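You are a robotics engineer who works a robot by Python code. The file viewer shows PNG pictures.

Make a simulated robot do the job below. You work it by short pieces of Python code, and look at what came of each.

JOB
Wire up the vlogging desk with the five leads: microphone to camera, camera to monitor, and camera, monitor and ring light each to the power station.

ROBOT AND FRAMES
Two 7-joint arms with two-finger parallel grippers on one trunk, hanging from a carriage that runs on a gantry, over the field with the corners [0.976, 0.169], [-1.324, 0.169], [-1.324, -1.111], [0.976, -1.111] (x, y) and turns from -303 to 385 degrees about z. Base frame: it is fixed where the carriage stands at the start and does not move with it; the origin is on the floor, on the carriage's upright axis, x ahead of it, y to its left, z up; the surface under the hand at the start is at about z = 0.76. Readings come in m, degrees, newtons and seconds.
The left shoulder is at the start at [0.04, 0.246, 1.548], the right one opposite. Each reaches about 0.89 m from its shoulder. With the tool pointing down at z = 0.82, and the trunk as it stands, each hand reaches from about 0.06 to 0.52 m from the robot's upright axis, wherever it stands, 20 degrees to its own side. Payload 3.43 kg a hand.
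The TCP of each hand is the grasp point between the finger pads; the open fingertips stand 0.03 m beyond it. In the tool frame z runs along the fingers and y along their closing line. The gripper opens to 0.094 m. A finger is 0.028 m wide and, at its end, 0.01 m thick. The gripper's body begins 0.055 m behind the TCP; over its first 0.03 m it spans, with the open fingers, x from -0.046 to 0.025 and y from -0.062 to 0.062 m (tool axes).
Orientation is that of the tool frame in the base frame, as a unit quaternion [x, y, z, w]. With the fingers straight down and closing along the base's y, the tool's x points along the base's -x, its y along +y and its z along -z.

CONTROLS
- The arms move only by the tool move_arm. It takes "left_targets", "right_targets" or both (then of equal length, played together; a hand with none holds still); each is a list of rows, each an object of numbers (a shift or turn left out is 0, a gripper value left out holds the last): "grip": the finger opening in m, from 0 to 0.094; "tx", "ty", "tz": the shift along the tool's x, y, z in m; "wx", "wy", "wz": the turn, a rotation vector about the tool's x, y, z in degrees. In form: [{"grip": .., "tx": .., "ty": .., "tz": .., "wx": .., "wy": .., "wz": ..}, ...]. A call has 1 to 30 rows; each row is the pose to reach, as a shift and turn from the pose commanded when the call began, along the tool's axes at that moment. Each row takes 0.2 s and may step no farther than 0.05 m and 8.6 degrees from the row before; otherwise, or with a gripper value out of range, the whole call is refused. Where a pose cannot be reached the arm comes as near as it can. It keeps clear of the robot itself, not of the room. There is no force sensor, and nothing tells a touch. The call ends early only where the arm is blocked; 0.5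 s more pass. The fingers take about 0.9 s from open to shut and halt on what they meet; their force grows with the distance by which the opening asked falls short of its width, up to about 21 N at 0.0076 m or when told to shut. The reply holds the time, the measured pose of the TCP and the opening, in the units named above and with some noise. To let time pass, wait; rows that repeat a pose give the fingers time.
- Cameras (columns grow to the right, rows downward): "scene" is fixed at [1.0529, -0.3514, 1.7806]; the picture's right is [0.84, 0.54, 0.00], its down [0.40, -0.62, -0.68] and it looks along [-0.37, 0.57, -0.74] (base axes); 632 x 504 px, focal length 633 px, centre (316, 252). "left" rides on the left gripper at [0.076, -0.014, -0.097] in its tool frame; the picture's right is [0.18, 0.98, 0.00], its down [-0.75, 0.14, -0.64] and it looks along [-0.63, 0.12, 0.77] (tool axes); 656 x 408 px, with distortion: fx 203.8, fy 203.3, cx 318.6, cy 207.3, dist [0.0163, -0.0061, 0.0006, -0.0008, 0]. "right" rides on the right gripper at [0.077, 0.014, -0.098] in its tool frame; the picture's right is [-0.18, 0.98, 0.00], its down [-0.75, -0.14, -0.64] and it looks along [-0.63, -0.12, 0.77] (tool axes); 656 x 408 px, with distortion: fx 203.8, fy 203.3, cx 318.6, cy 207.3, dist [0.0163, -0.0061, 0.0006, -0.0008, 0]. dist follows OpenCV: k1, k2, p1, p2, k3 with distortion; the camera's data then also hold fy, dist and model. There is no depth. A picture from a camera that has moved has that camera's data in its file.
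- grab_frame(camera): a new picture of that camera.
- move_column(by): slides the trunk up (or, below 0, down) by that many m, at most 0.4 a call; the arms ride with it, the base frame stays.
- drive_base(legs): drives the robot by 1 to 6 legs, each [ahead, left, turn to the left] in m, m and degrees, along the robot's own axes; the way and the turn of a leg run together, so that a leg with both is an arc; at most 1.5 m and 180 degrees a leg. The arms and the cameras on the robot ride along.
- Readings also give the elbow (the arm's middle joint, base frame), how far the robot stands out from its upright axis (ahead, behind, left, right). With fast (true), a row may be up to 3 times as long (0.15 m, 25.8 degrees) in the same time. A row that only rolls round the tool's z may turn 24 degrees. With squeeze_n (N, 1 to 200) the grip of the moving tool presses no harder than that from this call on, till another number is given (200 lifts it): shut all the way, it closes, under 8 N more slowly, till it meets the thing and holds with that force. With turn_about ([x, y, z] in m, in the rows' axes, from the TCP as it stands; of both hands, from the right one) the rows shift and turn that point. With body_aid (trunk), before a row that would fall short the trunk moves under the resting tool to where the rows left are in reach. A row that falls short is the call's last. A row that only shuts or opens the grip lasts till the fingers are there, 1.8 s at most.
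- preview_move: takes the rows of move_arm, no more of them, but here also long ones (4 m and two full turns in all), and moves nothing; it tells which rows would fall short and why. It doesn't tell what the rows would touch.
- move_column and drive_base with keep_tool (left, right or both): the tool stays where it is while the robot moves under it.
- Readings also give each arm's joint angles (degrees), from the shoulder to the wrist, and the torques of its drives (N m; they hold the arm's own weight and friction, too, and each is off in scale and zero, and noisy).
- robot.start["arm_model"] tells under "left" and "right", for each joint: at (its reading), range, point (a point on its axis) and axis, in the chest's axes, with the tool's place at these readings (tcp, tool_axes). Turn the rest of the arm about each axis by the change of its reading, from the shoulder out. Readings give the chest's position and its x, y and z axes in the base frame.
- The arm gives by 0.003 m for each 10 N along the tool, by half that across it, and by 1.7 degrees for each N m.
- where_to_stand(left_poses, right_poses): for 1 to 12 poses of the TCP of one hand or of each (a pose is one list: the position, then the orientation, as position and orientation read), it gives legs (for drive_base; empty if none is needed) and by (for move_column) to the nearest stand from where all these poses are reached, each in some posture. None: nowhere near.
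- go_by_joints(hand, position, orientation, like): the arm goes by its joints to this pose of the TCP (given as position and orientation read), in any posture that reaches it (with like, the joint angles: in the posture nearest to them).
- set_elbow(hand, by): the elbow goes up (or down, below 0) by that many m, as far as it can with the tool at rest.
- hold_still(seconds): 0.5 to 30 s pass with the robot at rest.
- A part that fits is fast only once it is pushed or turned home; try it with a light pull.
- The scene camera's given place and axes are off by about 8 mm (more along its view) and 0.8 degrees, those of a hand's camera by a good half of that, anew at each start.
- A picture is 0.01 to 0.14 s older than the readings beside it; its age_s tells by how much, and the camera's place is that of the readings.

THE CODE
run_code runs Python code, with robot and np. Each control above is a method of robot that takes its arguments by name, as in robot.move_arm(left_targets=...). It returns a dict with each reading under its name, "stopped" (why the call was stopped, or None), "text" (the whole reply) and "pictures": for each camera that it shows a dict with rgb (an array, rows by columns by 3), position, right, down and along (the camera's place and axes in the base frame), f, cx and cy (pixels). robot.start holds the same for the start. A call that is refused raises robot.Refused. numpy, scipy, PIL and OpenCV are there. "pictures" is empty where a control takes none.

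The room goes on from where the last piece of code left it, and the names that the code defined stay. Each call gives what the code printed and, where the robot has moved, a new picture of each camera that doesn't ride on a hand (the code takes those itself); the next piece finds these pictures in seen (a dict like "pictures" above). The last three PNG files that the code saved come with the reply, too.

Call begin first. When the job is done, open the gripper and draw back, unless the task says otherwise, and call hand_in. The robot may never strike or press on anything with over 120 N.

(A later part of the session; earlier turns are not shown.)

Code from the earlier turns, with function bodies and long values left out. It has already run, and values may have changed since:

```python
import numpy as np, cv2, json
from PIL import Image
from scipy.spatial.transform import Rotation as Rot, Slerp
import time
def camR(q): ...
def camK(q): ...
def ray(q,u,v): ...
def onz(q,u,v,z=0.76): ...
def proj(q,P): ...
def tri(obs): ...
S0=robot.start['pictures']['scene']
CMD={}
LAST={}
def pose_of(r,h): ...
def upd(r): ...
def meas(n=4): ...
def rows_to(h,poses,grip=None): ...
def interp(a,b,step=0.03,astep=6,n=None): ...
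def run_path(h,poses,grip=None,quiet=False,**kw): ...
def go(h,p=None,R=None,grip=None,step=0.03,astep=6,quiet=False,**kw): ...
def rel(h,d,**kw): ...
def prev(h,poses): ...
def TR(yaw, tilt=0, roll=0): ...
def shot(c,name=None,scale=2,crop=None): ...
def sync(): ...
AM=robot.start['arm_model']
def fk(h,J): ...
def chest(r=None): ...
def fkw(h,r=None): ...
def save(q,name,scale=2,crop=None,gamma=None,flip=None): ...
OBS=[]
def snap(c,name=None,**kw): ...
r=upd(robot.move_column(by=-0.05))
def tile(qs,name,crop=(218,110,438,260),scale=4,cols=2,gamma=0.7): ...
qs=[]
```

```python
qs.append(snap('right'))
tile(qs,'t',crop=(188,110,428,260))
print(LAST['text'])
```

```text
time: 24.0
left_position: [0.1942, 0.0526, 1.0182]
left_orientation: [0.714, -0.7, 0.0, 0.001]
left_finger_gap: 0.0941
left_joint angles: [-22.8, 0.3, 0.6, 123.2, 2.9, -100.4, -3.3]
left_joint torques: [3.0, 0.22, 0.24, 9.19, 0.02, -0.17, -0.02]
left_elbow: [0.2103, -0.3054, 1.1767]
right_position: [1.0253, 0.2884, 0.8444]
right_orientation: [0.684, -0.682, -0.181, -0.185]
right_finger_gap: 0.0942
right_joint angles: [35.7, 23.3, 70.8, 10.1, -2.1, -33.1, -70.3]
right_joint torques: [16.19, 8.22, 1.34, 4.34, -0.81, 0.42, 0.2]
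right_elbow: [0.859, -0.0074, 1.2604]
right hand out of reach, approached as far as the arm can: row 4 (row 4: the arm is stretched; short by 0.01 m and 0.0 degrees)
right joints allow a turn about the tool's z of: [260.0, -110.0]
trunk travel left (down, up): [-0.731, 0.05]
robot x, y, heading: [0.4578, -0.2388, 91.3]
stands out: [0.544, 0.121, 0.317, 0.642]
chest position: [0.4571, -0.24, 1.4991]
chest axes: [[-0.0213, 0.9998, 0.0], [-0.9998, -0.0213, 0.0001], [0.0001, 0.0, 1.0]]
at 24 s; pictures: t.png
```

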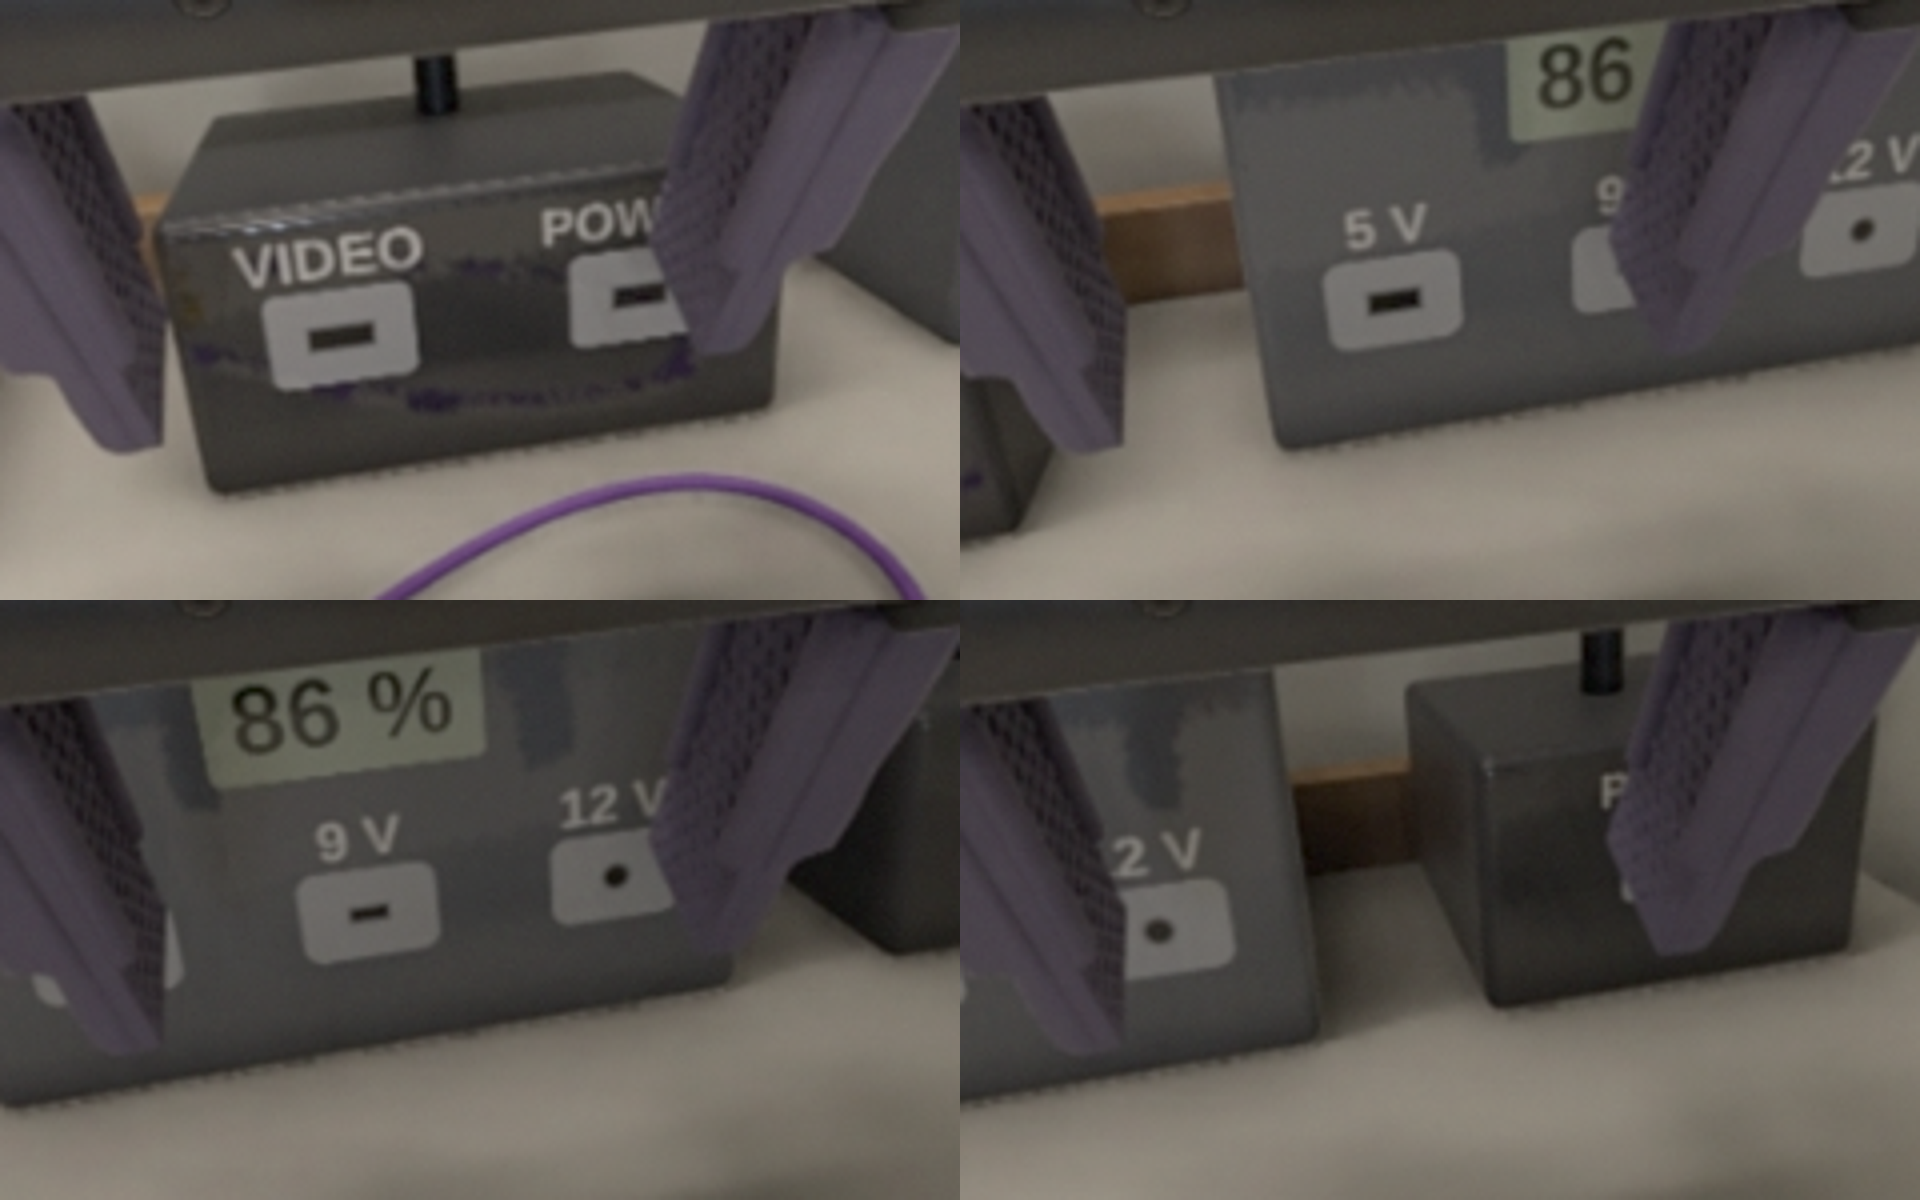

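```python
def go(h,p=None,R=None,grip=None,step=0.03,astep=6,quiet=False,check=True,**kw):
    p=CMD[h][0] if p is None else np.array(p,float); R=CMD[h][1] if R is None else R
    poses=interp(CMD[h],(p,R),step,astep)
    if check and len(poses)>1:
        t=prev(h,poses if len(poses)<=30 else interp(CMD[h],(p,R),n=30))
        if 'every row is in reach' not in t: print('PREVIEW:',t); raise RuntimeError('not in reach')
    return run_path(h,poses,grip,quiet,**kw)
go('right',[0.85,0.22,0.92],TR(90,30))
go('right',[0.75,0.15,0.98],TR(90,30))
print(LAST['right_elbow'])
```

```text
PREVIEW: right hand would fall short: row 6 (row 6: the arm would meet the robot's body; short by 0.017 m and 0.0 degrees; another posture of the arm reaches the last pose; with body_aid the robot looks for a place from which the rows are in reach)
Traceback (most recent call last):
  File "code10", line 9, in <module>
    go('right',[0.85,0.22,0.92],TR(90,30))
    ~~^^^^^^^^^^^^^^^^^^^^^^^^^^^^^^^^^^^^
  File "code10", line 7, in go
    if 'every row is in reach' not in t: print('PREVIEW:',t); raise RuntimeError('not in reach')
                                                              ^^^^^^^^^^^^^^^^^^^^^^^^^^^^^^^^^^
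RuntimeError: not in reach
at 24 s; pictures: scene
```

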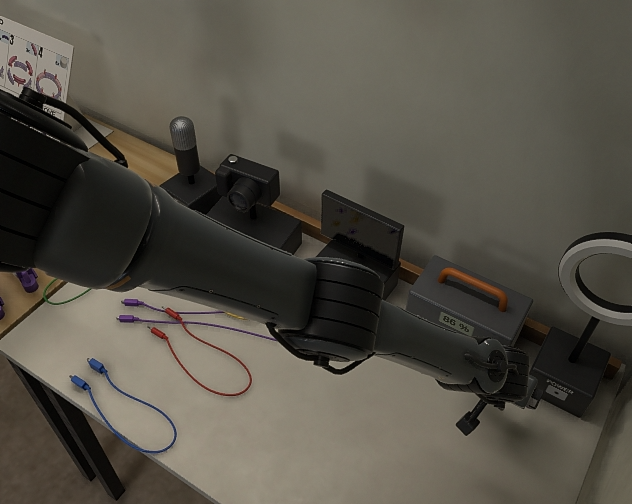

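```python
go('right',[1.0,0.21,0.93],TR(90,30))
def gj(h,p,R,like=None):
    kw={} if like is None else dict(like=[float(x) for x in like])
    r=upd(robot.go_by_joints(hand=h,position=[float(x) for x in p],orientation=[float(x) for x in R.as_quat()],**kw))
    sync(); print(r['stopped'],CMD[h][0],LAST[h+'_joint angles'],LAST[h+'_elbow']); return r
r=gj('right',[0.88,0.15,0.96],TR(90,30),[0,25,-10,80,-15,-50,25])
```

```text
right at [0.9972 0.2128 0.9305] err mm [-2.8  2.8  0.5] ang 0.28 gap 0.0942 J [18.0, -2.9, 67.8, 74.8, -23.7, -65.3, -44.6]
None [0.8802 0.1507 0.9602] [-23.8, 29.4, 13.6, 101.4, -37.6, -40.6, 43.8] [0.8768, -0.2841, 1.2212]
at 29 s; pictures: scene
```

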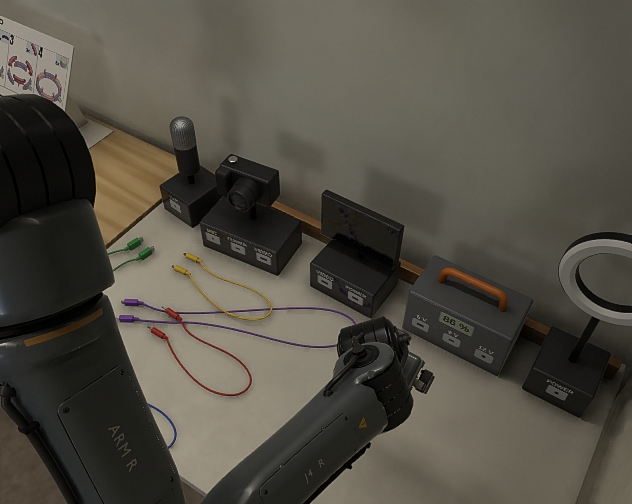

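```python
go('left',[0.2,0.12,1.10],TR(90,35))
go('right',[0.8,0.12,1.0],TR(90,30))
r=upd(robot.move_column(by=-0.08)); r=upd(robot.drive_base(legs=[[0.07,0,-1.3]])); sync(); print(LAST['text'])
```

```text
left at [0.1983 0.123  1.0998] err mm [-1.7  3.  -0.2] ang 0.18 gap 0.0941 J [-28.8, -7.7, 5.2, 135.0, -5.9, -71.1, -4.5]
right at [0.7992 0.1203 0.9965] err mm [-0.8  0.3 -3.5] ang 0.23 gap 0.0942 J [-30.2, 25.0, 9.3, 117.2, -32.8, -51.3, 45.2]
time: 36.3
left_position: [0.2038, 0.1944, 1.0195]
left_orientation: [-0.669, 0.68, 0.209, 0.217]
left_finger_gap: 0.0941
left_joint angles: [-28.8, -8.1, 6.6, 135.1, -9.7, -70.9, -1.6]
left_joint torques: [1.82, -1.12, -0.82, 9.49, -0.03, 0.47, 0.01]
left_elbow: [0.2514, -0.2648, 1.1075]
right_position: [0.805, 0.1819, 0.9175]
right_orientation: [-0.676, 0.69, 0.181, 0.183]
right_finger_gap: 0.0942
right_joint angles: [-30.3, 25.6, 9.0, 117.2, -32.9, -51.1, 46.0]
right_joint torques: [3.09, 4.42, 6.15, 6.97, 0.62, 0.52, 0.12]
right_elbow: [0.8522, -0.2545, 1.1402]
trunk travel left (down, up): [-0.651, 0.13]
robot x, y, heading: [0.4556, -0.1726, 89.7]
stands out: [0.396, 0.164, 0.314, 0.465]
chest position: [0.4554, -0.1704, 1.4178]
chest axes: [[0.0007, 1.0, 0.0], [-1.0, 0.0007, 0.0], [0.0, 0.0, 1.0]]
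at 36 s; pictures: scene
```

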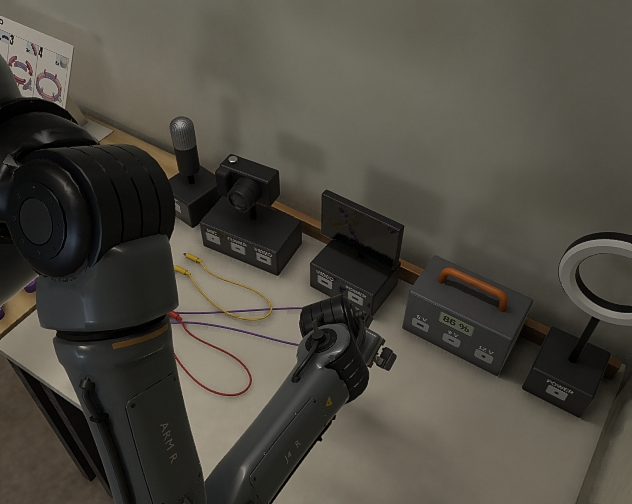

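```python
BOX={'mic':([0.155,0.345,0.7],[0.28,0.48,0.835]),'micH':([0.18,0.37,0.8],[0.25,0.45,1.0]),
'cam':([0.305,0.318,0.7],[0.515,0.46,0.835]),'camH':([0.33,0.30,0.865],[0.49,0.43,0.97]),
'mon':([0.578,0.345,0.7],[0.735,0.47,0.835]),'monH':([0.56,0.385,0.8],[0.75,0.43,0.98]),
'ps':([0.79,0.357,0.7],[1.0,0.48,0.895]),'psH':([0.82,0.40,0.8],[0.97,0.44,0.94]),
'ring':([1.037,0.357,0.7],[1.155,0.48,0.835]),'ringH':([0.99,0.39,0.8],[1.2,0.44,1.17]),
'table':([-1.0,-0.12,0.7],[1.2,0.52,0.76]),'wall':([-2,0.52,0],[2,1,3]),'wall2':([1.2,-2,0],[2,1,3])}
def hand_pts(h,gap=0.094):
    P=[];s=1 if h=='right' else -1
    for x in(-0.014,0.014):
        for sy in(-1,1):
            for z,t in((0.03,0.01),(0.0,0.014),(-0.03,0.022),(-0.055,0.022)):
                P+= [[x,sy*gap/2,z,0],[x,sy*(gap/2+t),z,0]]
    for x in(-0.046,-0.01,0.025):
        for y in np.linspace(-0.062,0.062,5):
            for z in(-0.055,-0.085,-0.11): P.append([x,y,z,0])
    P+=[[0,0,-0.14,0.05],[0,0,-0.19,0.065],[0.086,s*0.016,-0.109,0.028]]
    return np.array(P)
def clear(h,p,R,gap=0.094,skip=()):
    H=hand_pts(h,gap); W=R.apply(H[:,:3])+p; best=(9,None)
    for k,(a,b) in BOX.items():
        if k in skip: continue
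        d=np.linalg.norm(np.maximum(0,np.maximum(np.array(a)-W,W-np.array(b))),axis=1)-H[:,3]
        if d.min()<best[0]: best=(d.min(),k,int(d.argmin()))
    return best
def path_clear(h,p,R,gap=0.094,skip=()):
    return min((clear(h,a,b,gap,skip) for a,b in interp(CMD[h],(np.array(p,float),R),0.01,3)),key=lambda t:t[0])
def settle(t=0.5): return upd(robot.hold_still(seconds=t))
def view(h,p,R,minc=0.015,**kw):
    c=path_clear(h,p,R,LAST[h+'_finger_gap'])
    if c[0]<minc: print('skip, clearance',c); return None
    go(h,p,R,quiet=True,**kw); settle()
    pm,Rm=pose_of(LAST,h)
    q=snap(h); print(q['id'],'err',np.round((pm-CMD[h][0])*1000,1),'clear',round(c[0],3),c[1],LAST[h+'_joint angles']); return q
CAL=[]
for p,a in [([0.85,0.29,0.845],(90,25,0)),([0.895,0.30,0.83],(90,25,0)),([0.895,0.27,0.88],(90,10,0)),([0.92,0.29,0.84],(120,25,0)),([0.86,0.28,0.85],(65,25,0)),
            ([0.78,0.24,0.86],(90,35,20)),([0.76,0.24,0.86],(90,35,-20)),([0.70,0.29,0.84],(120,25,0)),([0.657,0.30,0.83],(90,25,0)),([0.64,0.28,0.85],(65,25,0)),([0.657,0.22,0.84],(90,45,0)),([0.60,0.22,0.90],(100,15,0))]:
    try:
        q=view('right',p,TR(*a))
        if q: CAL.append(q)
    except RuntimeError as e: print(e)
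tile(CAL,'t',crop=(0,0,656,300),scale=1,cols=3)
```

```text
5 err [0.5 0.2 0.2] clear 0.042 ps [-5.1, 26.4, 2.3, 85.8, -36.4, -47.5, 40.5]
6 err [ 1.4 -0.5 -1. ] clear 0.032 ps [-1.8, 28.7, 3.6, 76.7, -37.2, -41.7, 37.3]
7 err [ 0.8 -1.6  0.2] clear 0.038 ps [4.6, 26.8, 13.3, 79.5, -71.4, -60.9, 57.1]
8 err [ 2.2 -3.4 -1.5] clear 0.016 ps [3.8, 34.6, 6.5, 65.9, -57.0, -29.9, 15.9]
9 err [ 2.1 -3.3 -1.8] clear 0.019 ps [-8.3, 19.5, 3.8, 90.5, -16.5, -59.0, 43.9]
10 err [-2.  -0.7  1.5] clear 0.035 ps [-17.3, 15.2, 15.2, 95.4, -45.8, -31.8, 44.1]
11 err [ 1.2 -1.3 -0.4] clear 0.05 table [-16.2, 20.9, -23.2, 100.8, 32.8, -49.2, -5.4]
skip, clearance (np.float64(0.004817282219825879), 'mon', 1)
12 err [-2.2 -0.9  2.2] clear 0.02 mon [-5.2, 2.6, -10.8, 88.7, 6.5, -58.5, 4.9]
13 err [ 0.4 -1.  -0.9] clear 0.018 mon [-3.0, 4.1, -26.8, 90.0, 41.4, -63.3, 11.7]
14 err [ 0.  -2.4  1.6] clear 0.024 mon [-21.8, 16.7, -24.6, 100.3, 19.4, -31.8, 14.1]
15 err [-2.1 -2.5 -0.9] clear 0.054 table [-11.7, 7.2, -19.5, 108.4, 1.3, -80.1, 9.5]
at 59 s; pictures: scene, t.png
```

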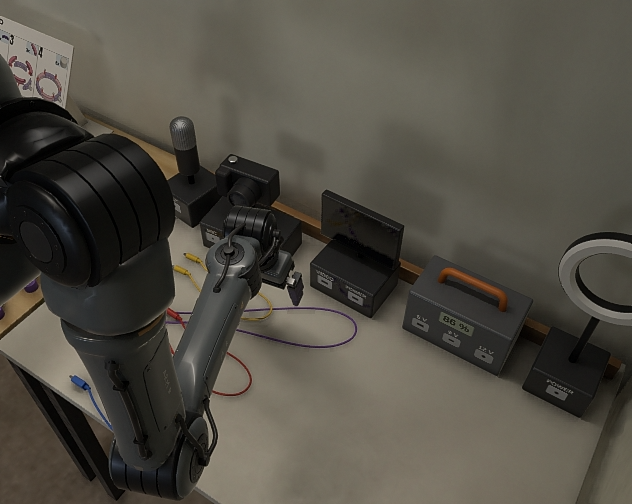

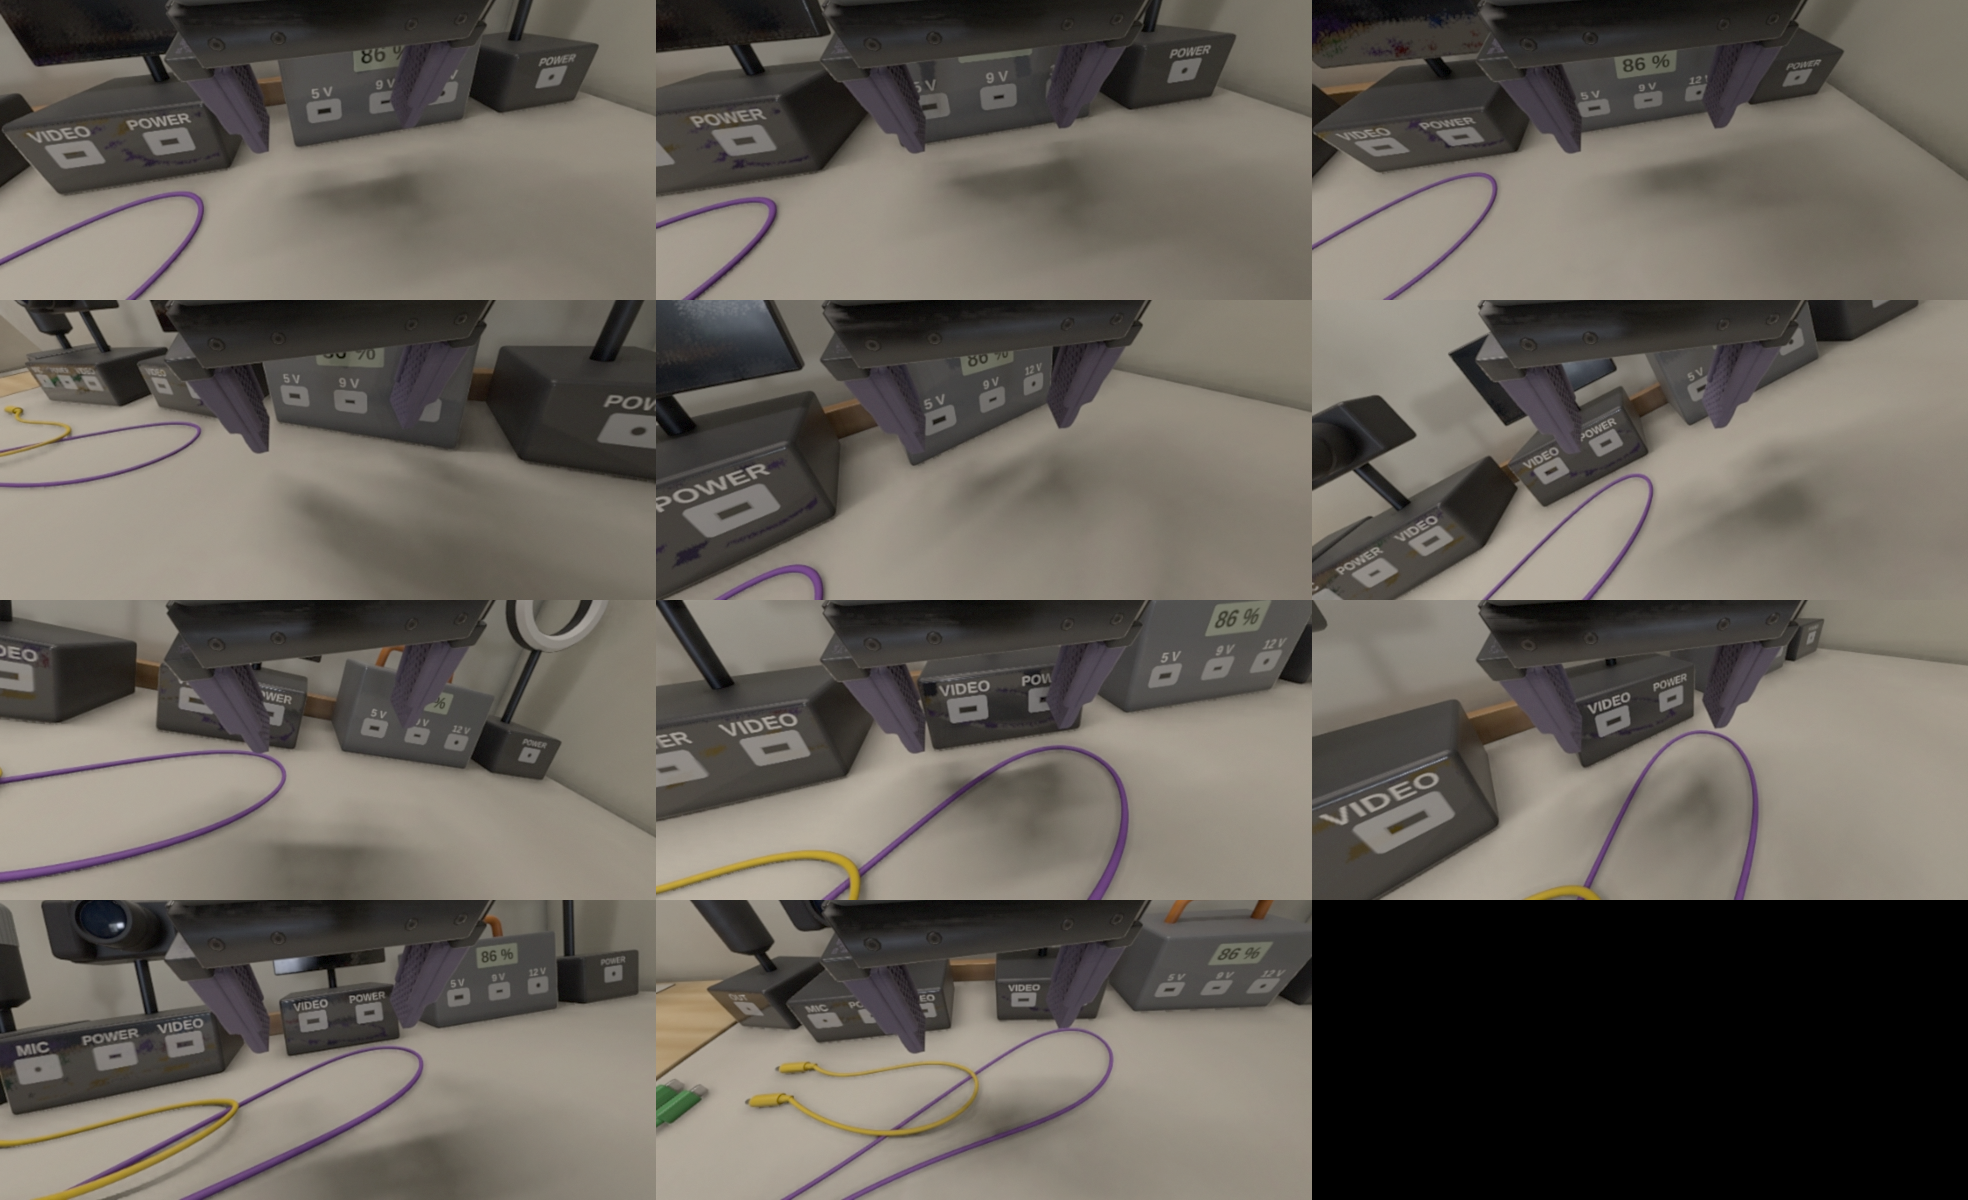

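```python
q14,q15=OBS[14],OBS[15]
names=['micOUT','camMIC','camPWR','camVID','monVID','monPWR','5V','9V','12V','ringPWR']
sc=[(527,618),(639,716),(714,746),(790,776),(974,847),(1066,893),(1261,974),(1354,1022),(1451,1069),(1670,1179)]
hv=[(q15,92,108),(q14,38,169),(q14,115,156),(q14,184,144),(q14,313,121),(q14,369,113),(q14,458,97),(q14,499,91),(q14,538,85),(q14,613,73)]
SOCK={}
for n,(u,v),(q,X,Y) in zip(names,sc,hv):
    P,e=tri([(S0,u/3-0.5,v/3-0.5),(q,655-X,299-Y)]); SOCK[n]=P; print(n,P,e)
YAW={'micOUT':-7,'camMIC':5,'camPWR':5,'camVID':5,'monVID':-1,'monPWR':-1,'5V':0,'9V':0,'12V':0,'ringPWR':0}
# gripper mask of the right camera (open)
st=np.array([OBS[i]['rgb'].astype(float) for i in range(16)])
sd=st.std(0).mean(2); mean=st.mean(0)
save(np.clip(mean*1.5,0,255).astype(np.uint8),'mean',2)
def patch(q,P,yaw,W=0.06,H=0.05,res=0.00025,img=None,cam=None):
    ex=np.array([np.cos(np.radians(yaw)),np.sin(np.radians(yaw)),0]);ez=np.array([0,0,1.])
    a=np.arange(-W/2,W/2+1e-9,res);b=np.arange(H/2,-H/2-1e-9,-res);A,B=np.meshgrid(a,b)
    X=P+A[...,None]*ex+B[...,None]*ez
    uv=fproj(cam or q,X.reshape(-1,3)).reshape(A.shape+(2,)).astype(np.float32)
    return cv2.remap(q['rgb'] if img is None else img,uv[...,0],uv[...,1],cv2.INTER_CUBIC),A,B,uv
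def fproj(q,P):
    c=(np.atleast_2d(P)-q['position'])@camR(q); z=np.maximum(c[:,2],1e-4); x=c[:,0]/z;y=c[:,1]/z
    k1,k2,p1,p2,k3=q.get('dist',np.zeros(5)); r2=np.minimum(x*x+y*y,4.5); f=1+k1*r2+k2*r2*r2
    xd=x*f+2*p1*x*y+p2*(r2+2*x*x); yd=y*f+p1*(r2+2*y*y)+2*p2*x*y
    return np.stack([q['f']*xd+q['cx'],q.get('fy',q['f'])*yd+q['cy']],1)
rows=[]
for q in OBS[:16]:
    rows.append(np.hstack([patch(q,SOCK[n],YAW[n],res=0.0005)[0] for n in names]))
save(np.vstack(rows),'t',1,gamma=0.7)
```

```text
micOUT [0.1957 0.3743 0.7758] [array([ 1.4, -0.9]), array([ 2.4, -1.7])]
camMIC [0.3529 0.3283 0.7957] [array([ 3.3, -1. ]), array([11.9, -3.8])]
camPWR [0.4192 0.333  0.7966] [array([ 4. , -0.4]), array([11.7, -2.9])]
camVID [0.4853 0.3358 0.7987] [array([4.5, 0.7]), array([10.9, -1.3])]
monVID [0.6312 0.3396 0.8048] [array([3.2, 3.3]), array([7.3, 2.5])]
monPWR [0.7013 0.3369 0.8053] [array([2.1, 3.7]), array([6.3, 3.1])]
5V [0.8331 0.3498 0.8037] [array([0.5, 2.6]), array([3.8, 1.9])]
9V [0.8965 0.3502 0.8024] [array([0.2, 2. ]), array([3. , 1.4])]
12V [0.96   0.3514 0.8019] [array([0.1, 1.8]), array([2.9, 1.2])]
ringPWR [1.0955 0.353  0.8006] [array([-0.1,  0.8]), array([1.4, 0.5])]
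at 59 s; pictures: mean.png, t.png
```

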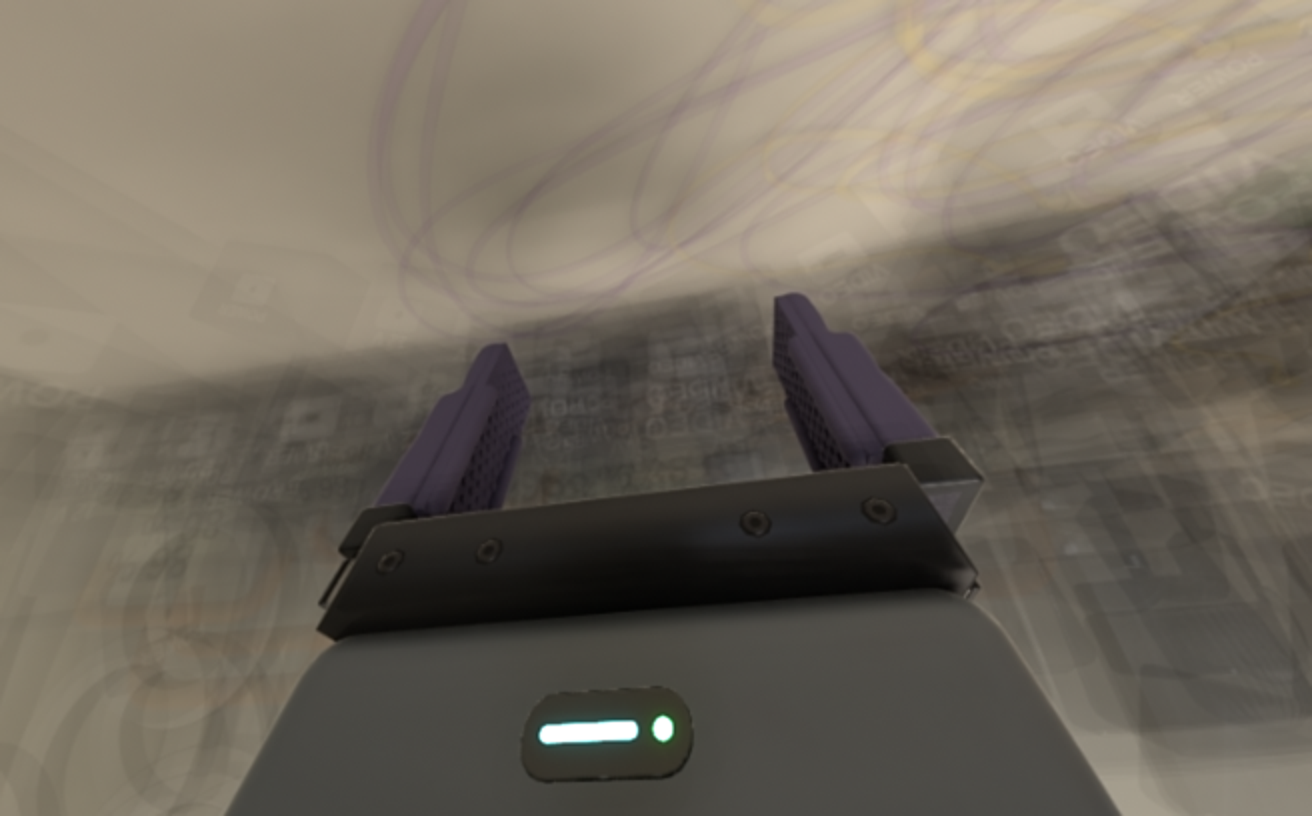

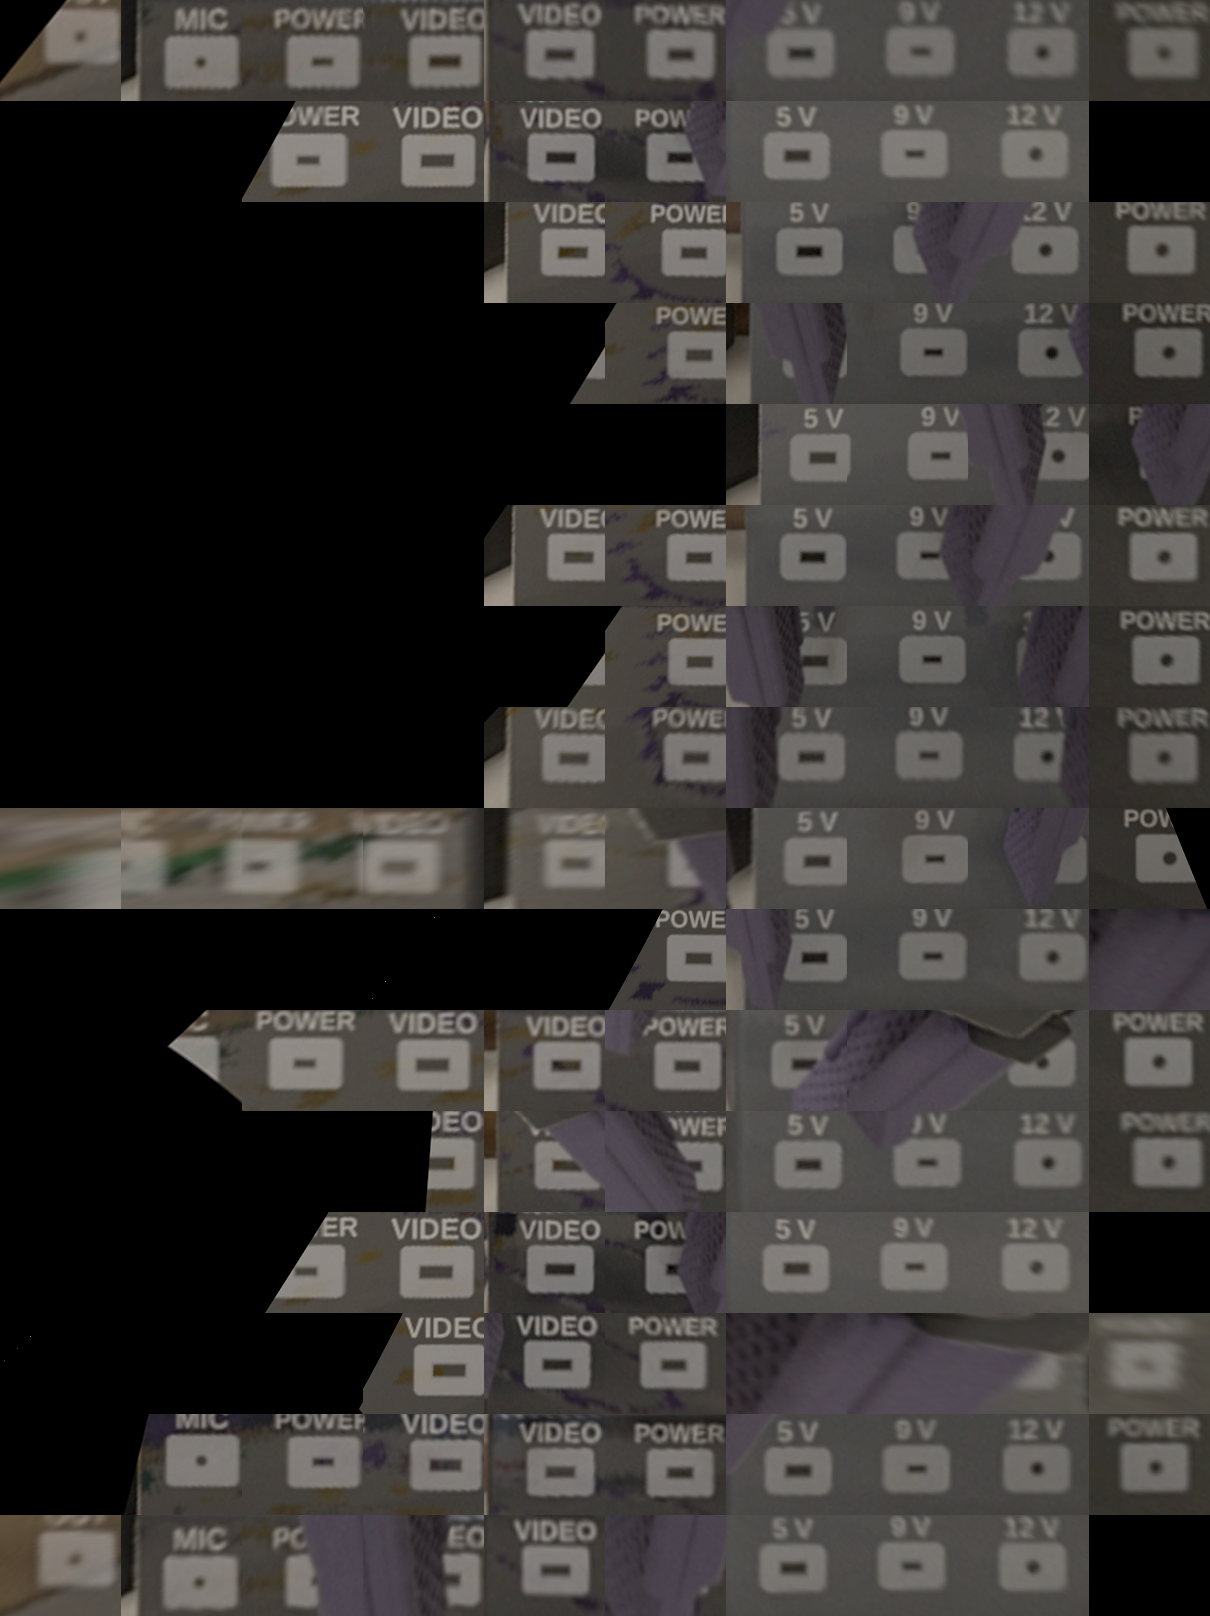

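```python
from scipy.optimize import least_squares
poly=np.array([(225,816),(322,650),(316,630),(320,600),(340,548),(358,512),(378,505),(440,398),(462,385),(478,350),(500,341),(512,348),(532,400),(524,440),(505,508),(808,474),(783,405),(772,365),(773,296),(798,290),(812,302),(830,330),(853,333),(890,380),(930,437),(952,437),(985,480),(963,530),(980,585),(1000,630),(1120,816)])
polyL=np.array([(195,816),(205,780),(325,585),(340,560),(308,556),(294,522),(322,470),(348,433),(365,430),(435,335),(458,332),(472,302),(492,297),(508,303),(508,368),(498,410),(476,460),(760,495),(738,400),(758,346),(784,346),(806,388),(824,393),(878,495),(898,500),(915,535),(905,550),(928,600),(930,625),(1030,816)])
GM={}
for h,pl in(('right',poly),('left',polyL)):
    m=np.zeros((816,1312),np.uint8); cv2.fillPoly(m,[pl.astype(np.int32)],255); GM[h]=cv2.dilate(m,np.ones((9,9),np.uint8))[::2,::2]>0
def rays(q,uv):
    n=cv2.undistortPointsIter(np.ascontiguousarray(uv,float).reshape(-1,1,2),camK(q),np.array(q.get('dist',np.zeros(5)),float),None,None,(3,20,1e-9))[:,0]
    return np.c_[n,np.ones(len(n))]@camR(q).T
HOLE={'micOUT':('o',4.2,4.2),'camMIC':('o',4.2,4.2),'camPWR':('r',9.5,3.3),'9V':('r',9.5,3.3),'camVID':('r',14.8,5.3),'monVID':('r',14.8,5.3),'monPWR':('r',12.8,5.3),'5V':('r',12.8,5.3),'12V':('o',6.3,6.3),'ringPWR':('o',6.3,6.3)}
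PLATE=[33.,23.5,3.]
def sdrr(a,b,w,h,r):
    x=np.abs(a)-w/2+r;y=np.abs(b)-h/2+r
    return np.hypot(np.maximum(x,0),np.maximum(y,0))+np.minimum(np.maximum(x,y),0)-r
def fitplate(q,n,cam=None,mask=None,search=0.02,minvis=0.75,dbg=False,P=None,yaw=None):
    cam=cam or q; P=SOCK[n].copy() if P is None else P.copy(); yaw=YAW[n] if yaw is None else yaw
    ex=np.array([np.cos(np.radians(yaw)),np.sin(np.radians(yaw)),0]);ez=np.array([0,0,1.]);nn=np.cross(ex,ez)
    d=cam['position']-P
    if d@nn/np.linalg.norm(d)<0.4 or ((P-cam['position'])@cam['along'])<0.03: return None
    g=q['rgb'].astype(np.float32).mean(2)
    if mask is None: mask=GM[q['cam']] if 'cam' in q else np.zeros(g.shape,bool)
    if search>0:
        pa,A,B,uv=patch(q,P,yaw,0.04+2*search,0.029+2*search,0.0005,img=g,cam=cam)
        a,b=np.meshgrid(np.arange(-20,20.01,.5),np.arange(14.5,-14.51,-.5))
        T=((sdrr(a,b,*PLATE)<0)&~(sdrr(a,b,HOLE[n][1],HOLE[n][2],0.5)<0)).astype(np.float32)
        cc=cv2.matchTemplate(pa,T,cv2.TM_CCOEFF_NORMED); i,j=np.unravel_index(cc.argmax(),cc.shape)
        if cc.max()<0.55: return None
        P=P+ex*A[i+29,j+40]+ez*B[i+29,j+40]
    cs=fproj(cam,[P+ex*a+ez*b for a in(-.022,.022) for b in(-.017,.017)])
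    u0,v0=np.floor(cs.min(0)).astype(int)-2;u1,v1=np.ceil(cs.max(0)).astype(int)+3
    if u1-u0>220 or v1-v0>220: return None
    ss=3
    U,V=np.meshgrid(u0+(np.arange((u1-u0)*ss)+.5)/ss-.5,v0+(np.arange((v1-v0)*ss)+.5)/ss-.5)
    r=rays(cam,np.stack([U,V],-1)); X=cam['position']+r*(((P-cam['position'])@nn)/(r@nn))[:,None]-P
    a=(X@ex).reshape(U.shape).astype(np.float32)*1000;b=(X@ez).reshape(U.shape).astype(np.float32)*1000
    ac,bc=a[1::3,1::3],b[1::3,1::3]; Uc=np.round(U[1::3,1::3]).astype(int);Vc=np.round(V[1::3,1::3]).astype(int)
    reg=(np.abs(ac)<20)&(bc<13.2)&(bc>-15)
    ins=(Uc>=1)&(Uc<g.shape[1]-1)&(Vc>=1)&(Vc<g.shape[0]-1)
    Uk,Vk=np.clip(Uc,0,g.shape[1]-1),np.clip(Vc,0,g.shape[0]-1)
    ok=reg&ins&~mask[Vk,Uk]; vis=ok.sum()/max(reg.sum(),1)
    if vis<minvis: return None
    obs=g[Vk,Uk][ok]; e=max(np.abs(np.gradient(a,axis=1)).mean(),np.abs(np.gradient(b,axis=0)).mean())*1.5
    k,hw,hh=HOLE[n]
    def basis(x):
        aa=a.astype(float)-x[0];bb=b.astype(float)-x[1]
        pl=np.clip(.5-sdrr(aa,bb,x[2],x[3],PLATE[2])/e,0,1)
        ho=np.clip(.5-(np.hypot(aa,bb)-hw/2 if k=='o' else sdrr(aa,bb,hw,hh,0.3))/e,0,1)
        f=lambda z:cv2.GaussianBlur(z,(19,19),x[4]*ss)[1::3,1::3][ok]
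        return np.c_[np.ones(ok.sum()),f(pl),f(ho),ac[ok]/20,bc[ok]/20]
    def res(x):
        Bm=basis(x); c=np.linalg.lstsq(Bm,obs,rcond=None)[0]; res.c=c
        pri=(0.5 if vis>0.97 else 100)
        return np.r_[Bm@c-obs,(x[2]-PLATE[0])*pri,(x[3]-PLATE[1])*pri]
    s=least_squares(res,[0.01,0.01,PLATE[0],PLATE[1],0.7],diff_step=None,loss='soft_l1',f_scale=4,bounds=([-6,-6,25,18,.3],[6,6,42,30,2]),max_nfev=25,xtol=1e-4)
    Pc=P+(ex*s.x[0]+ez*s.x[1])/1000; rms=np.sqrt(np.mean(s.fun**2))
    return dict(uv=fproj(cam,Pc)[0],P=Pc,w=s.x[2],h=s.x[3],sig=s.x[4],rms=rms,con=res.c[1],vis=vis)
t0=time.time(); DET={}
for q in OBS[:16]:
    for n in names:
        d=fitplate(q,n)
        if d and d['rms']<0.2*d['con']: DET[q['id'],n]=d
print(time.time()-t0,len(DET))
for k,d in DET.items(): print(k,np.round(d['uv'],1),round(d['w'],1),round(d['h'],1),round(d['sig'],2),round(d['rms'],1),round(d['con']),round(d['vis'],2))
```

```text
13.597244262695312 74
(0, 'camMIC') [549. 122.] 36.4 25.9 0.7 2.9 56 1.0
(0, 'camPWR') [490.7 134.8] 36.0 25.7 0.72 2.6 57 1.0
(0, 'camVID') [437.6 146.4] 35.6 25.5 0.73 3.4 60 1.0
(0, 'monVID') [335.9 170. ] 33.6 24.0 0.61 2.9 59 1.0
(0, 'monPWR') [289.2 176.7] 33.3 23.9 0.64 2.7 59 1.0
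(0, '5V') [213.1 193.2] 33.0 23.5 0.65 1.7 38 0.91
(0, '9V') [178.1 198.7] 33.5 23.9 0.71 1.7 39 1.0
(0, '12V') [144.4 204. ] 33.6 23.6 0.64 1.7 37 1.0
(0, 'ringPWR') [ 77.6 214.4] 33.9 24.2 0.66 1.5 46 1.0
(1, 'camPWR') [621.  117.3] 37.6 26.4 1.12 4.7 65 0.98
(1, 'camVID') [520.5 137.4] 36.6 25.8 0.74 5.8 62 1.0
(1, 'monVID') [342.  175.4] 33.2 23.9 0.66 3.4 66 1.0
(1, '5V') [154.4 208.8] 32.6 23.3 0.7 2.5 43 1.0
(1, '9V') [103.6 216.4] 32.6 23.2 0.74 2.0 41 1.0
(1, '12V') [ 56.3 223.6] 32.7 23.3 0.71 2.2 38 1.0
(2, 'monVID') [561.5 141.4] 32.7 23.4 0.7 3.8 61 1.0
(2, 'monPWR') [469.7 154.5] 32.6 23.3 0.67 2.7 60 1.0
(2, '5V') [318.9 184.2] 32.6 23.3 0.67 2.4 40 1.0
(2, '12V') [201.9 201.9] 32.9 23.5 0.67 2.0 38 0.9
(2, 'ringPWR') [ 92.6 218.4] 33.4 23.7 0.68 1.9 51 1.0
(3, 'monPWR') [576.2 137.5] 32.5 23.4 0.76 3.3 53 1.0
(3, '9V') [335.1 181.2] 32.8 23.4 0.68 2.0 35 1.0
(3, 'ringPWR') [154.9 208.3] 33.5 23.9 0.63 1.7 46 1.0
(4, '5V') [524.6 154.8] 33.1 23.3 0.71 2.7 38 1.0
(4, '9V') [447.9 166.2] 32.9 23.5 0.71 2.1 37 0.87
(5, 'monVID') [579.6 144.7] 32.4 23.2 0.68 3.5 58 1.0
(5, 'monPWR') [485.4 157.8] 32.3 23.2 0.65 2.6 59 1.0
(5, '5V') [331.  188.5] 32.5 23.1 0.68 2.3 40 1.0
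(5, 'ringPWR') [104.3 222.3] 33.3 23.6 0.65 2.1 53 1.0
(6, 'monPWR') [566.3 158.7] 32.3 23.2 0.74 3.4 56 1.0
(6, '9V') [312.6 202.4] 32.8 23.2 0.66 2.2 36 1.0
(6, 'ringPWR') [127.2 228.9] 33.2 23.8 0.59 2.0 51 1.0
(7, 'monVID') [584.4 152.1] 32.7 23.6 0.63 3.1 51 1.0
(7, 'monPWR') [506.3 162.8] 32.5 23.6 0.7 3.4 56 1.0
(7, '5V') [373.1 191.2] 33.0 23.5 0.65 1.9 38 0.82
(7, '9V') [319.2 199.3] 32.9 23.2 0.67 1.9 36 1.0
(7, 'ringPWR') [170.4 221.6] 33.5 23.9 0.64 2.0 46 1.0
(8, '5V') [360.7 203.5] 33.0 23.5 0.68 2.1 39 1.0
(8, '9V') [305.3 197.8] 32.8 23.6 0.64 2.4 37 1.0
(9, 'monPWR') [576.3  89.1] 32.4 23.2 0.72 3.2 58 1.0
(9, '5V') [372.2 179.3] 33.0 23.5 0.67 2.2 40 0.78
(9, '9V') [318.6 200. ] 32.9 23.4 0.66 2.0 38 1.0
(9, '12V') [277.8 215.7] 33.0 23.5 0.58 2.0 36 1.0
(10, 'camPWR') [592.5  26.5] 36.7 25.7 0.86 3.7 65 1.0
(10, 'camVID') [536.2  58.5] 35.9 25.3 0.88 5.0 65 1.0
(10, 'monVID') [415.8 128.5] 33.2 23.7 0.67 3.2 65 1.0
(10, 'monPWR') [361.4 156.4] 33.0 23.6 0.64 2.2 62 1.0
(10, 'ringPWR') [ 83.8 306.1] 33.4 23.8 0.69 1.9 58 1.0
(11, '5V') [281.  171.4] 33.0 23.5 0.63 2.0 42 1.0
(11, '9V') [238.2 163.9] 33.0 23.5 0.67 1.8 40 0.9
(11, '12V') [199.1 157. ] 33.4 23.5 0.68 1.6 39 1.0
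(11, 'ringPWR') [126.1 144.1] 33.8 23.9 0.64 1.8 54 1.0
(12, 'camVID') [534.8 151.2] 36.7 25.8 0.74 6.1 62 1.0
(12, 'monVID') [343.2 190.2] 33.2 23.8 0.64 3.2 65 1.0
(12, '5V') [146.4 223.6] 32.7 23.3 0.71 2.8 42 1.0
(12, '9V') [ 93.9 231.1] 32.8 23.3 0.74 2.1 41 1.0
(12, '12V') [ 45.4 238. ] 33.0 23.4 0.71 2.3 38 1.0
(13, 'camVID') [558.8  77.8] 35.8 25.5 0.88 6.4 61 1.0
(13, 'monVID') [353.6 178.4] 32.8 23.4 0.63 3.0 66 1.0
(13, 'monPWR') [295.8 200.9] 32.6 23.1 0.64 2.7 62 1.0
(14, 'camMIC') [616.7 130.1] 36.4 25.6 0.85 3.4 60 1.0
(14, 'camPWR') [539.8 143.3] 35.9 25.4 0.85 3.3 56 1.0
(14, 'camVID') [470.3 155.4] 35.4 25.2 0.73 4.2 57 1.0
(14, 'monVID') [342.2 178.4] 33.3 23.7 0.58 3.1 56 1.0
(14, 'monPWR') [286.1 186.6] 33.1 23.6 0.62 2.8 57 1.0
(14, '5V') [196.6 202.2] 33.1 23.4 0.66 2.5 40 1.0
(14, '9V') [156.1 208.3] 33.0 23.3 0.68 1.9 38 1.0
(14, '12V') [117.3 214.2] 32.9 23.4 0.7 1.6 37 1.0
(14, 'ringPWR') [ 42.  225.7] 33.3 23.7 0.61 1.9 50 1.0
(15, 'camMIC') [486.1 178.9] 36.8 26.3 0.74 2.6 60 1.0
(15, 'monVID') [287.9 199.6] 33.2 24.1 0.63 2.4 62 1.0
(15, '5V') [142.  209.8] 33.0 23.4 0.67 2.1 40 1.0
(15, '9V') [ 95.3 211.6] 33.0 23.6 0.69 2.0 39 1.0
(15, '12V') [ 48.6 213.4] 33.2 23.6 0.7 1.9 37 1.0
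at 59 s; pictures: none, as the robot has not moved
```

```python
HE={'right':np.zeros(6),'left':np.zeros(6)}
def ortho(M):
    u,_,vt=np.linalg.svd(M); return u@vt
def corr(q,x=None,dv=None):
    x=HE[q['cam']] if x is None else x
    R=ortho(camR(q)); p=np.array(q['position'],float)+R@x[:3]; R=R@Rot.from_rotvec(x[3:6]).as_matrix()
    if dv is not None: p=p+dv[:3]; R=Rot.from_rotvec(dv[3:]).as_matrix()@R
    o=dict(q); o.update(position=p,right=R[:,0],down=R[:,1],along=R[:,2]); return o
def BA(keys,cams=('right',),sp=None,sa=None,fixHE=False,verbose=True):
    ns=sorted({k[1] for k in keys},key=names.index); ids=sorted({k[0] for k in keys})
    x0=np.r_[np.concatenate([HE[c] for c in cams]),np.concatenate([SOCK[n] for n in ns]),np.zeros(6*len(ids) if sp else 0)]
    nc=6*len(cams); byid={i:[k for k in keys if k[0]==i] for i in ids}
    def f(x):
        S=x[nc:nc+3*len(ns)].reshape(-1,3); D=x[nc+3*len(ns):].reshape(-1,6); out=[]
        for j,i in enumerate(ids):
            q=OBS[i]; c=cams.index(q['cam']); cq=corr(q,x[6*c:6*c+6],D[j] if sp else None)
            out.append((fproj(cq,S[[ns.index(k[1]) for k in byid[i]]])-[DET[k]['uv'] for k in byid[i]]).ravel()/0.15)
        f.n=sum(len(o) for o in out)
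        if sp: out.append((D/np.r_[[sp]*3,[np.radians(sa)]*3]).ravel())
        if fixHE: out.append((x[:nc]-x0[:nc])*1e6)
        return np.concatenate(out)
    s=least_squares(f,x0,x_scale=0.001,loss='soft_l1',f_scale=2); r=f(s.x)[:f.n].reshape(-1,2)*0.15
    cov=np.linalg.pinv(s.jac.T@s.jac); sd=np.sqrt(np.diag(cov))
    he={c:s.x[6*i:6*i+6] for i,c in enumerate(cams)}; S={n:s.x[nc+3*i:nc+3*i+3] for i,n in enumerate(ns)}
    if verbose:
        print('rms px',np.sqrt((r**2).mean()))
        for i,c in enumerate(cams): print(c,'mm',he[c][:3]*1000,'deg',np.degrees(he[c][3:]),'sd',np.round(sd[6*i:6*i+3]*1000,2),np.round(np.degrees(sd[6*i+3:6*i+6]),2))
        for i,n in enumerate(ns): print(n,S[n],np.round(sd[nc+3*i:nc+3*i+3]*1000,2))
    D={i:d for i,d in zip(ids,s.x[nc+3*len(ns):].reshape(-1,6))}
    return he,S,D,r
he,S,D,r=BA(list(DET))
he,S,D,r=BA(list(DET),sp=0.0005,sa=0.1)
for i in D: print(i,np.round(D[i][:3]*1000,2),np.round(np.degrees(D[i][3:]),2))
```

```text
rms px 0.9011938896460637
right mm [-0.4355  1.6923 -4.7866] deg [-0.0598 -0.1888 -0.2716] sd [0.29 0.36 0.23] [0.04 0.03 0.02]
camMIC [0.3777 0.3142 0.801 ] [0.56 0.38 0.38]
camPWR [0.4407 0.3185 0.8015] [0.53 0.44 0.35]
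camVID [0.5011 0.3252 0.8016] [0.36 0.3  0.35]
monVID [0.6399 0.3428 0.8017] [0.31 0.41 0.34]
monPWR [0.7124 0.3403 0.8023] [0.33 0.28 0.3 ]
5V [0.847  0.3529 0.8025] [0.32 0.24 0.29]
9V [0.9109 0.3529 0.8025] [0.3  0.26 0.29]
12V [0.9761 0.3537 0.8026] [0.71 0.49 0.35]
ringPWR [1.1103 0.3534 0.8026] [0.81 0.54 0.45]
rms px 0.027779312623272195
right mm [ 0.1513 -0.1291 -4.7205] deg [-0.3512 -0.1948 -0.1242] sd [0.84 0.94 0.88] [0.14 0.1  0.09]
camMIC [0.3783 0.3135 0.8017] [1.34 1.26 1.2 ]
camPWR [0.4396 0.3197 0.8017] [1.12 1.16 1.14]
camVID [0.5011 0.3258 0.8016] [0.96 1.04 1.08]
monVID [0.6395 0.3425 0.8016] [0.84 0.84 0.97]
monPWR [0.7114 0.3405 0.8016] [0.83 0.78 0.96]
5V [0.846  0.3531 0.8016] [0.84 0.74 0.99]
9V [0.9101 0.3532 0.8016] [0.82 0.77 1.01]
12V [0.9741 0.3532 0.8016] [0.95 0.88 1.05]
ringPWR [1.11   0.3531 0.8016] [1.38 1.13 1.21]
0 [-0.08  0.36 -0.33] [-0.01  0.02  0.04]
1 [-0.34  1.41  0.04] [ 0.06  0.02 -0.12]
2 [ 0.34  0.1  -1.14] [-0.09 -0.02 -0.02]
3 [ 0.21  0.67 -0.65] [-0.03 -0.02  0.  ]
4 [0.11 0.14 0.51] [ 0.07  0.04 -0.02]
5 [-0.83 -0.86  0.38] [-0.   -0.05  0.05]
6 [-0.13  0.04  0.82] [ 0.08 -0.06 -0.03]
7 [ 1.04 -0.75  0.33] [-0.03  0.01 -0.1 ]
8 [-0.22  0.05 -0.08] [-0.01  0.01  0.01]
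9 [-0.85  0.2  -1.35] [-0.09  0.1   0.16]
10 [ 0.37 -0.46  0.55] [0.05 0.01 0.04]
11 [-0.59  0.13 -0.28] [-0.04  0.04  0.07]
12 [0.35 1.36 0.14] [ 0.07 -0.04 -0.02]
13 [ 0.27 -1.13 -0.26] [-0.08 -0.08 -0.  ]
14 [-0.   -0.25  0.36] [0.05 0.   0.  ]
15 [ 0.26 -0.6   0.26] [-0.03  0.03 -0.1 ]
at 59 s; pictures: none, as the robot has not moved
```

```python
HE['right']=he['right']; SOCK.update(S)
YAW.update(camMIC=5.7,camPWR=5.7,camVID=5.7,monVID=-1.6,monPWR=-1.6)
SOCK['micOUT']=onz(corr(OBS[15]),655-92,299-108,0.8016); print(SOCK['micOUT'])
sc0=seen['scene'] if 'scene' in seen else S0
for k,(u,v) in {'stand front right':(57,168),'stand back right':(112,131),'peg':(85,228),'peg2':(66,219)}.items(): print(k,onz(S0,u,v))
q=snap('left','left',gamma=0.8)
```

```text
[0.2443 0.3458 0.8016]
stand front right [-0.158   0.3244  0.76  ]
stand back right [-0.1539  0.5092  0.76  ]
peg [0.0597 0.2137 0.76  ]
peg2 [0.001  0.2105 0.76  ]
at 59 s; pictures: left.png
```

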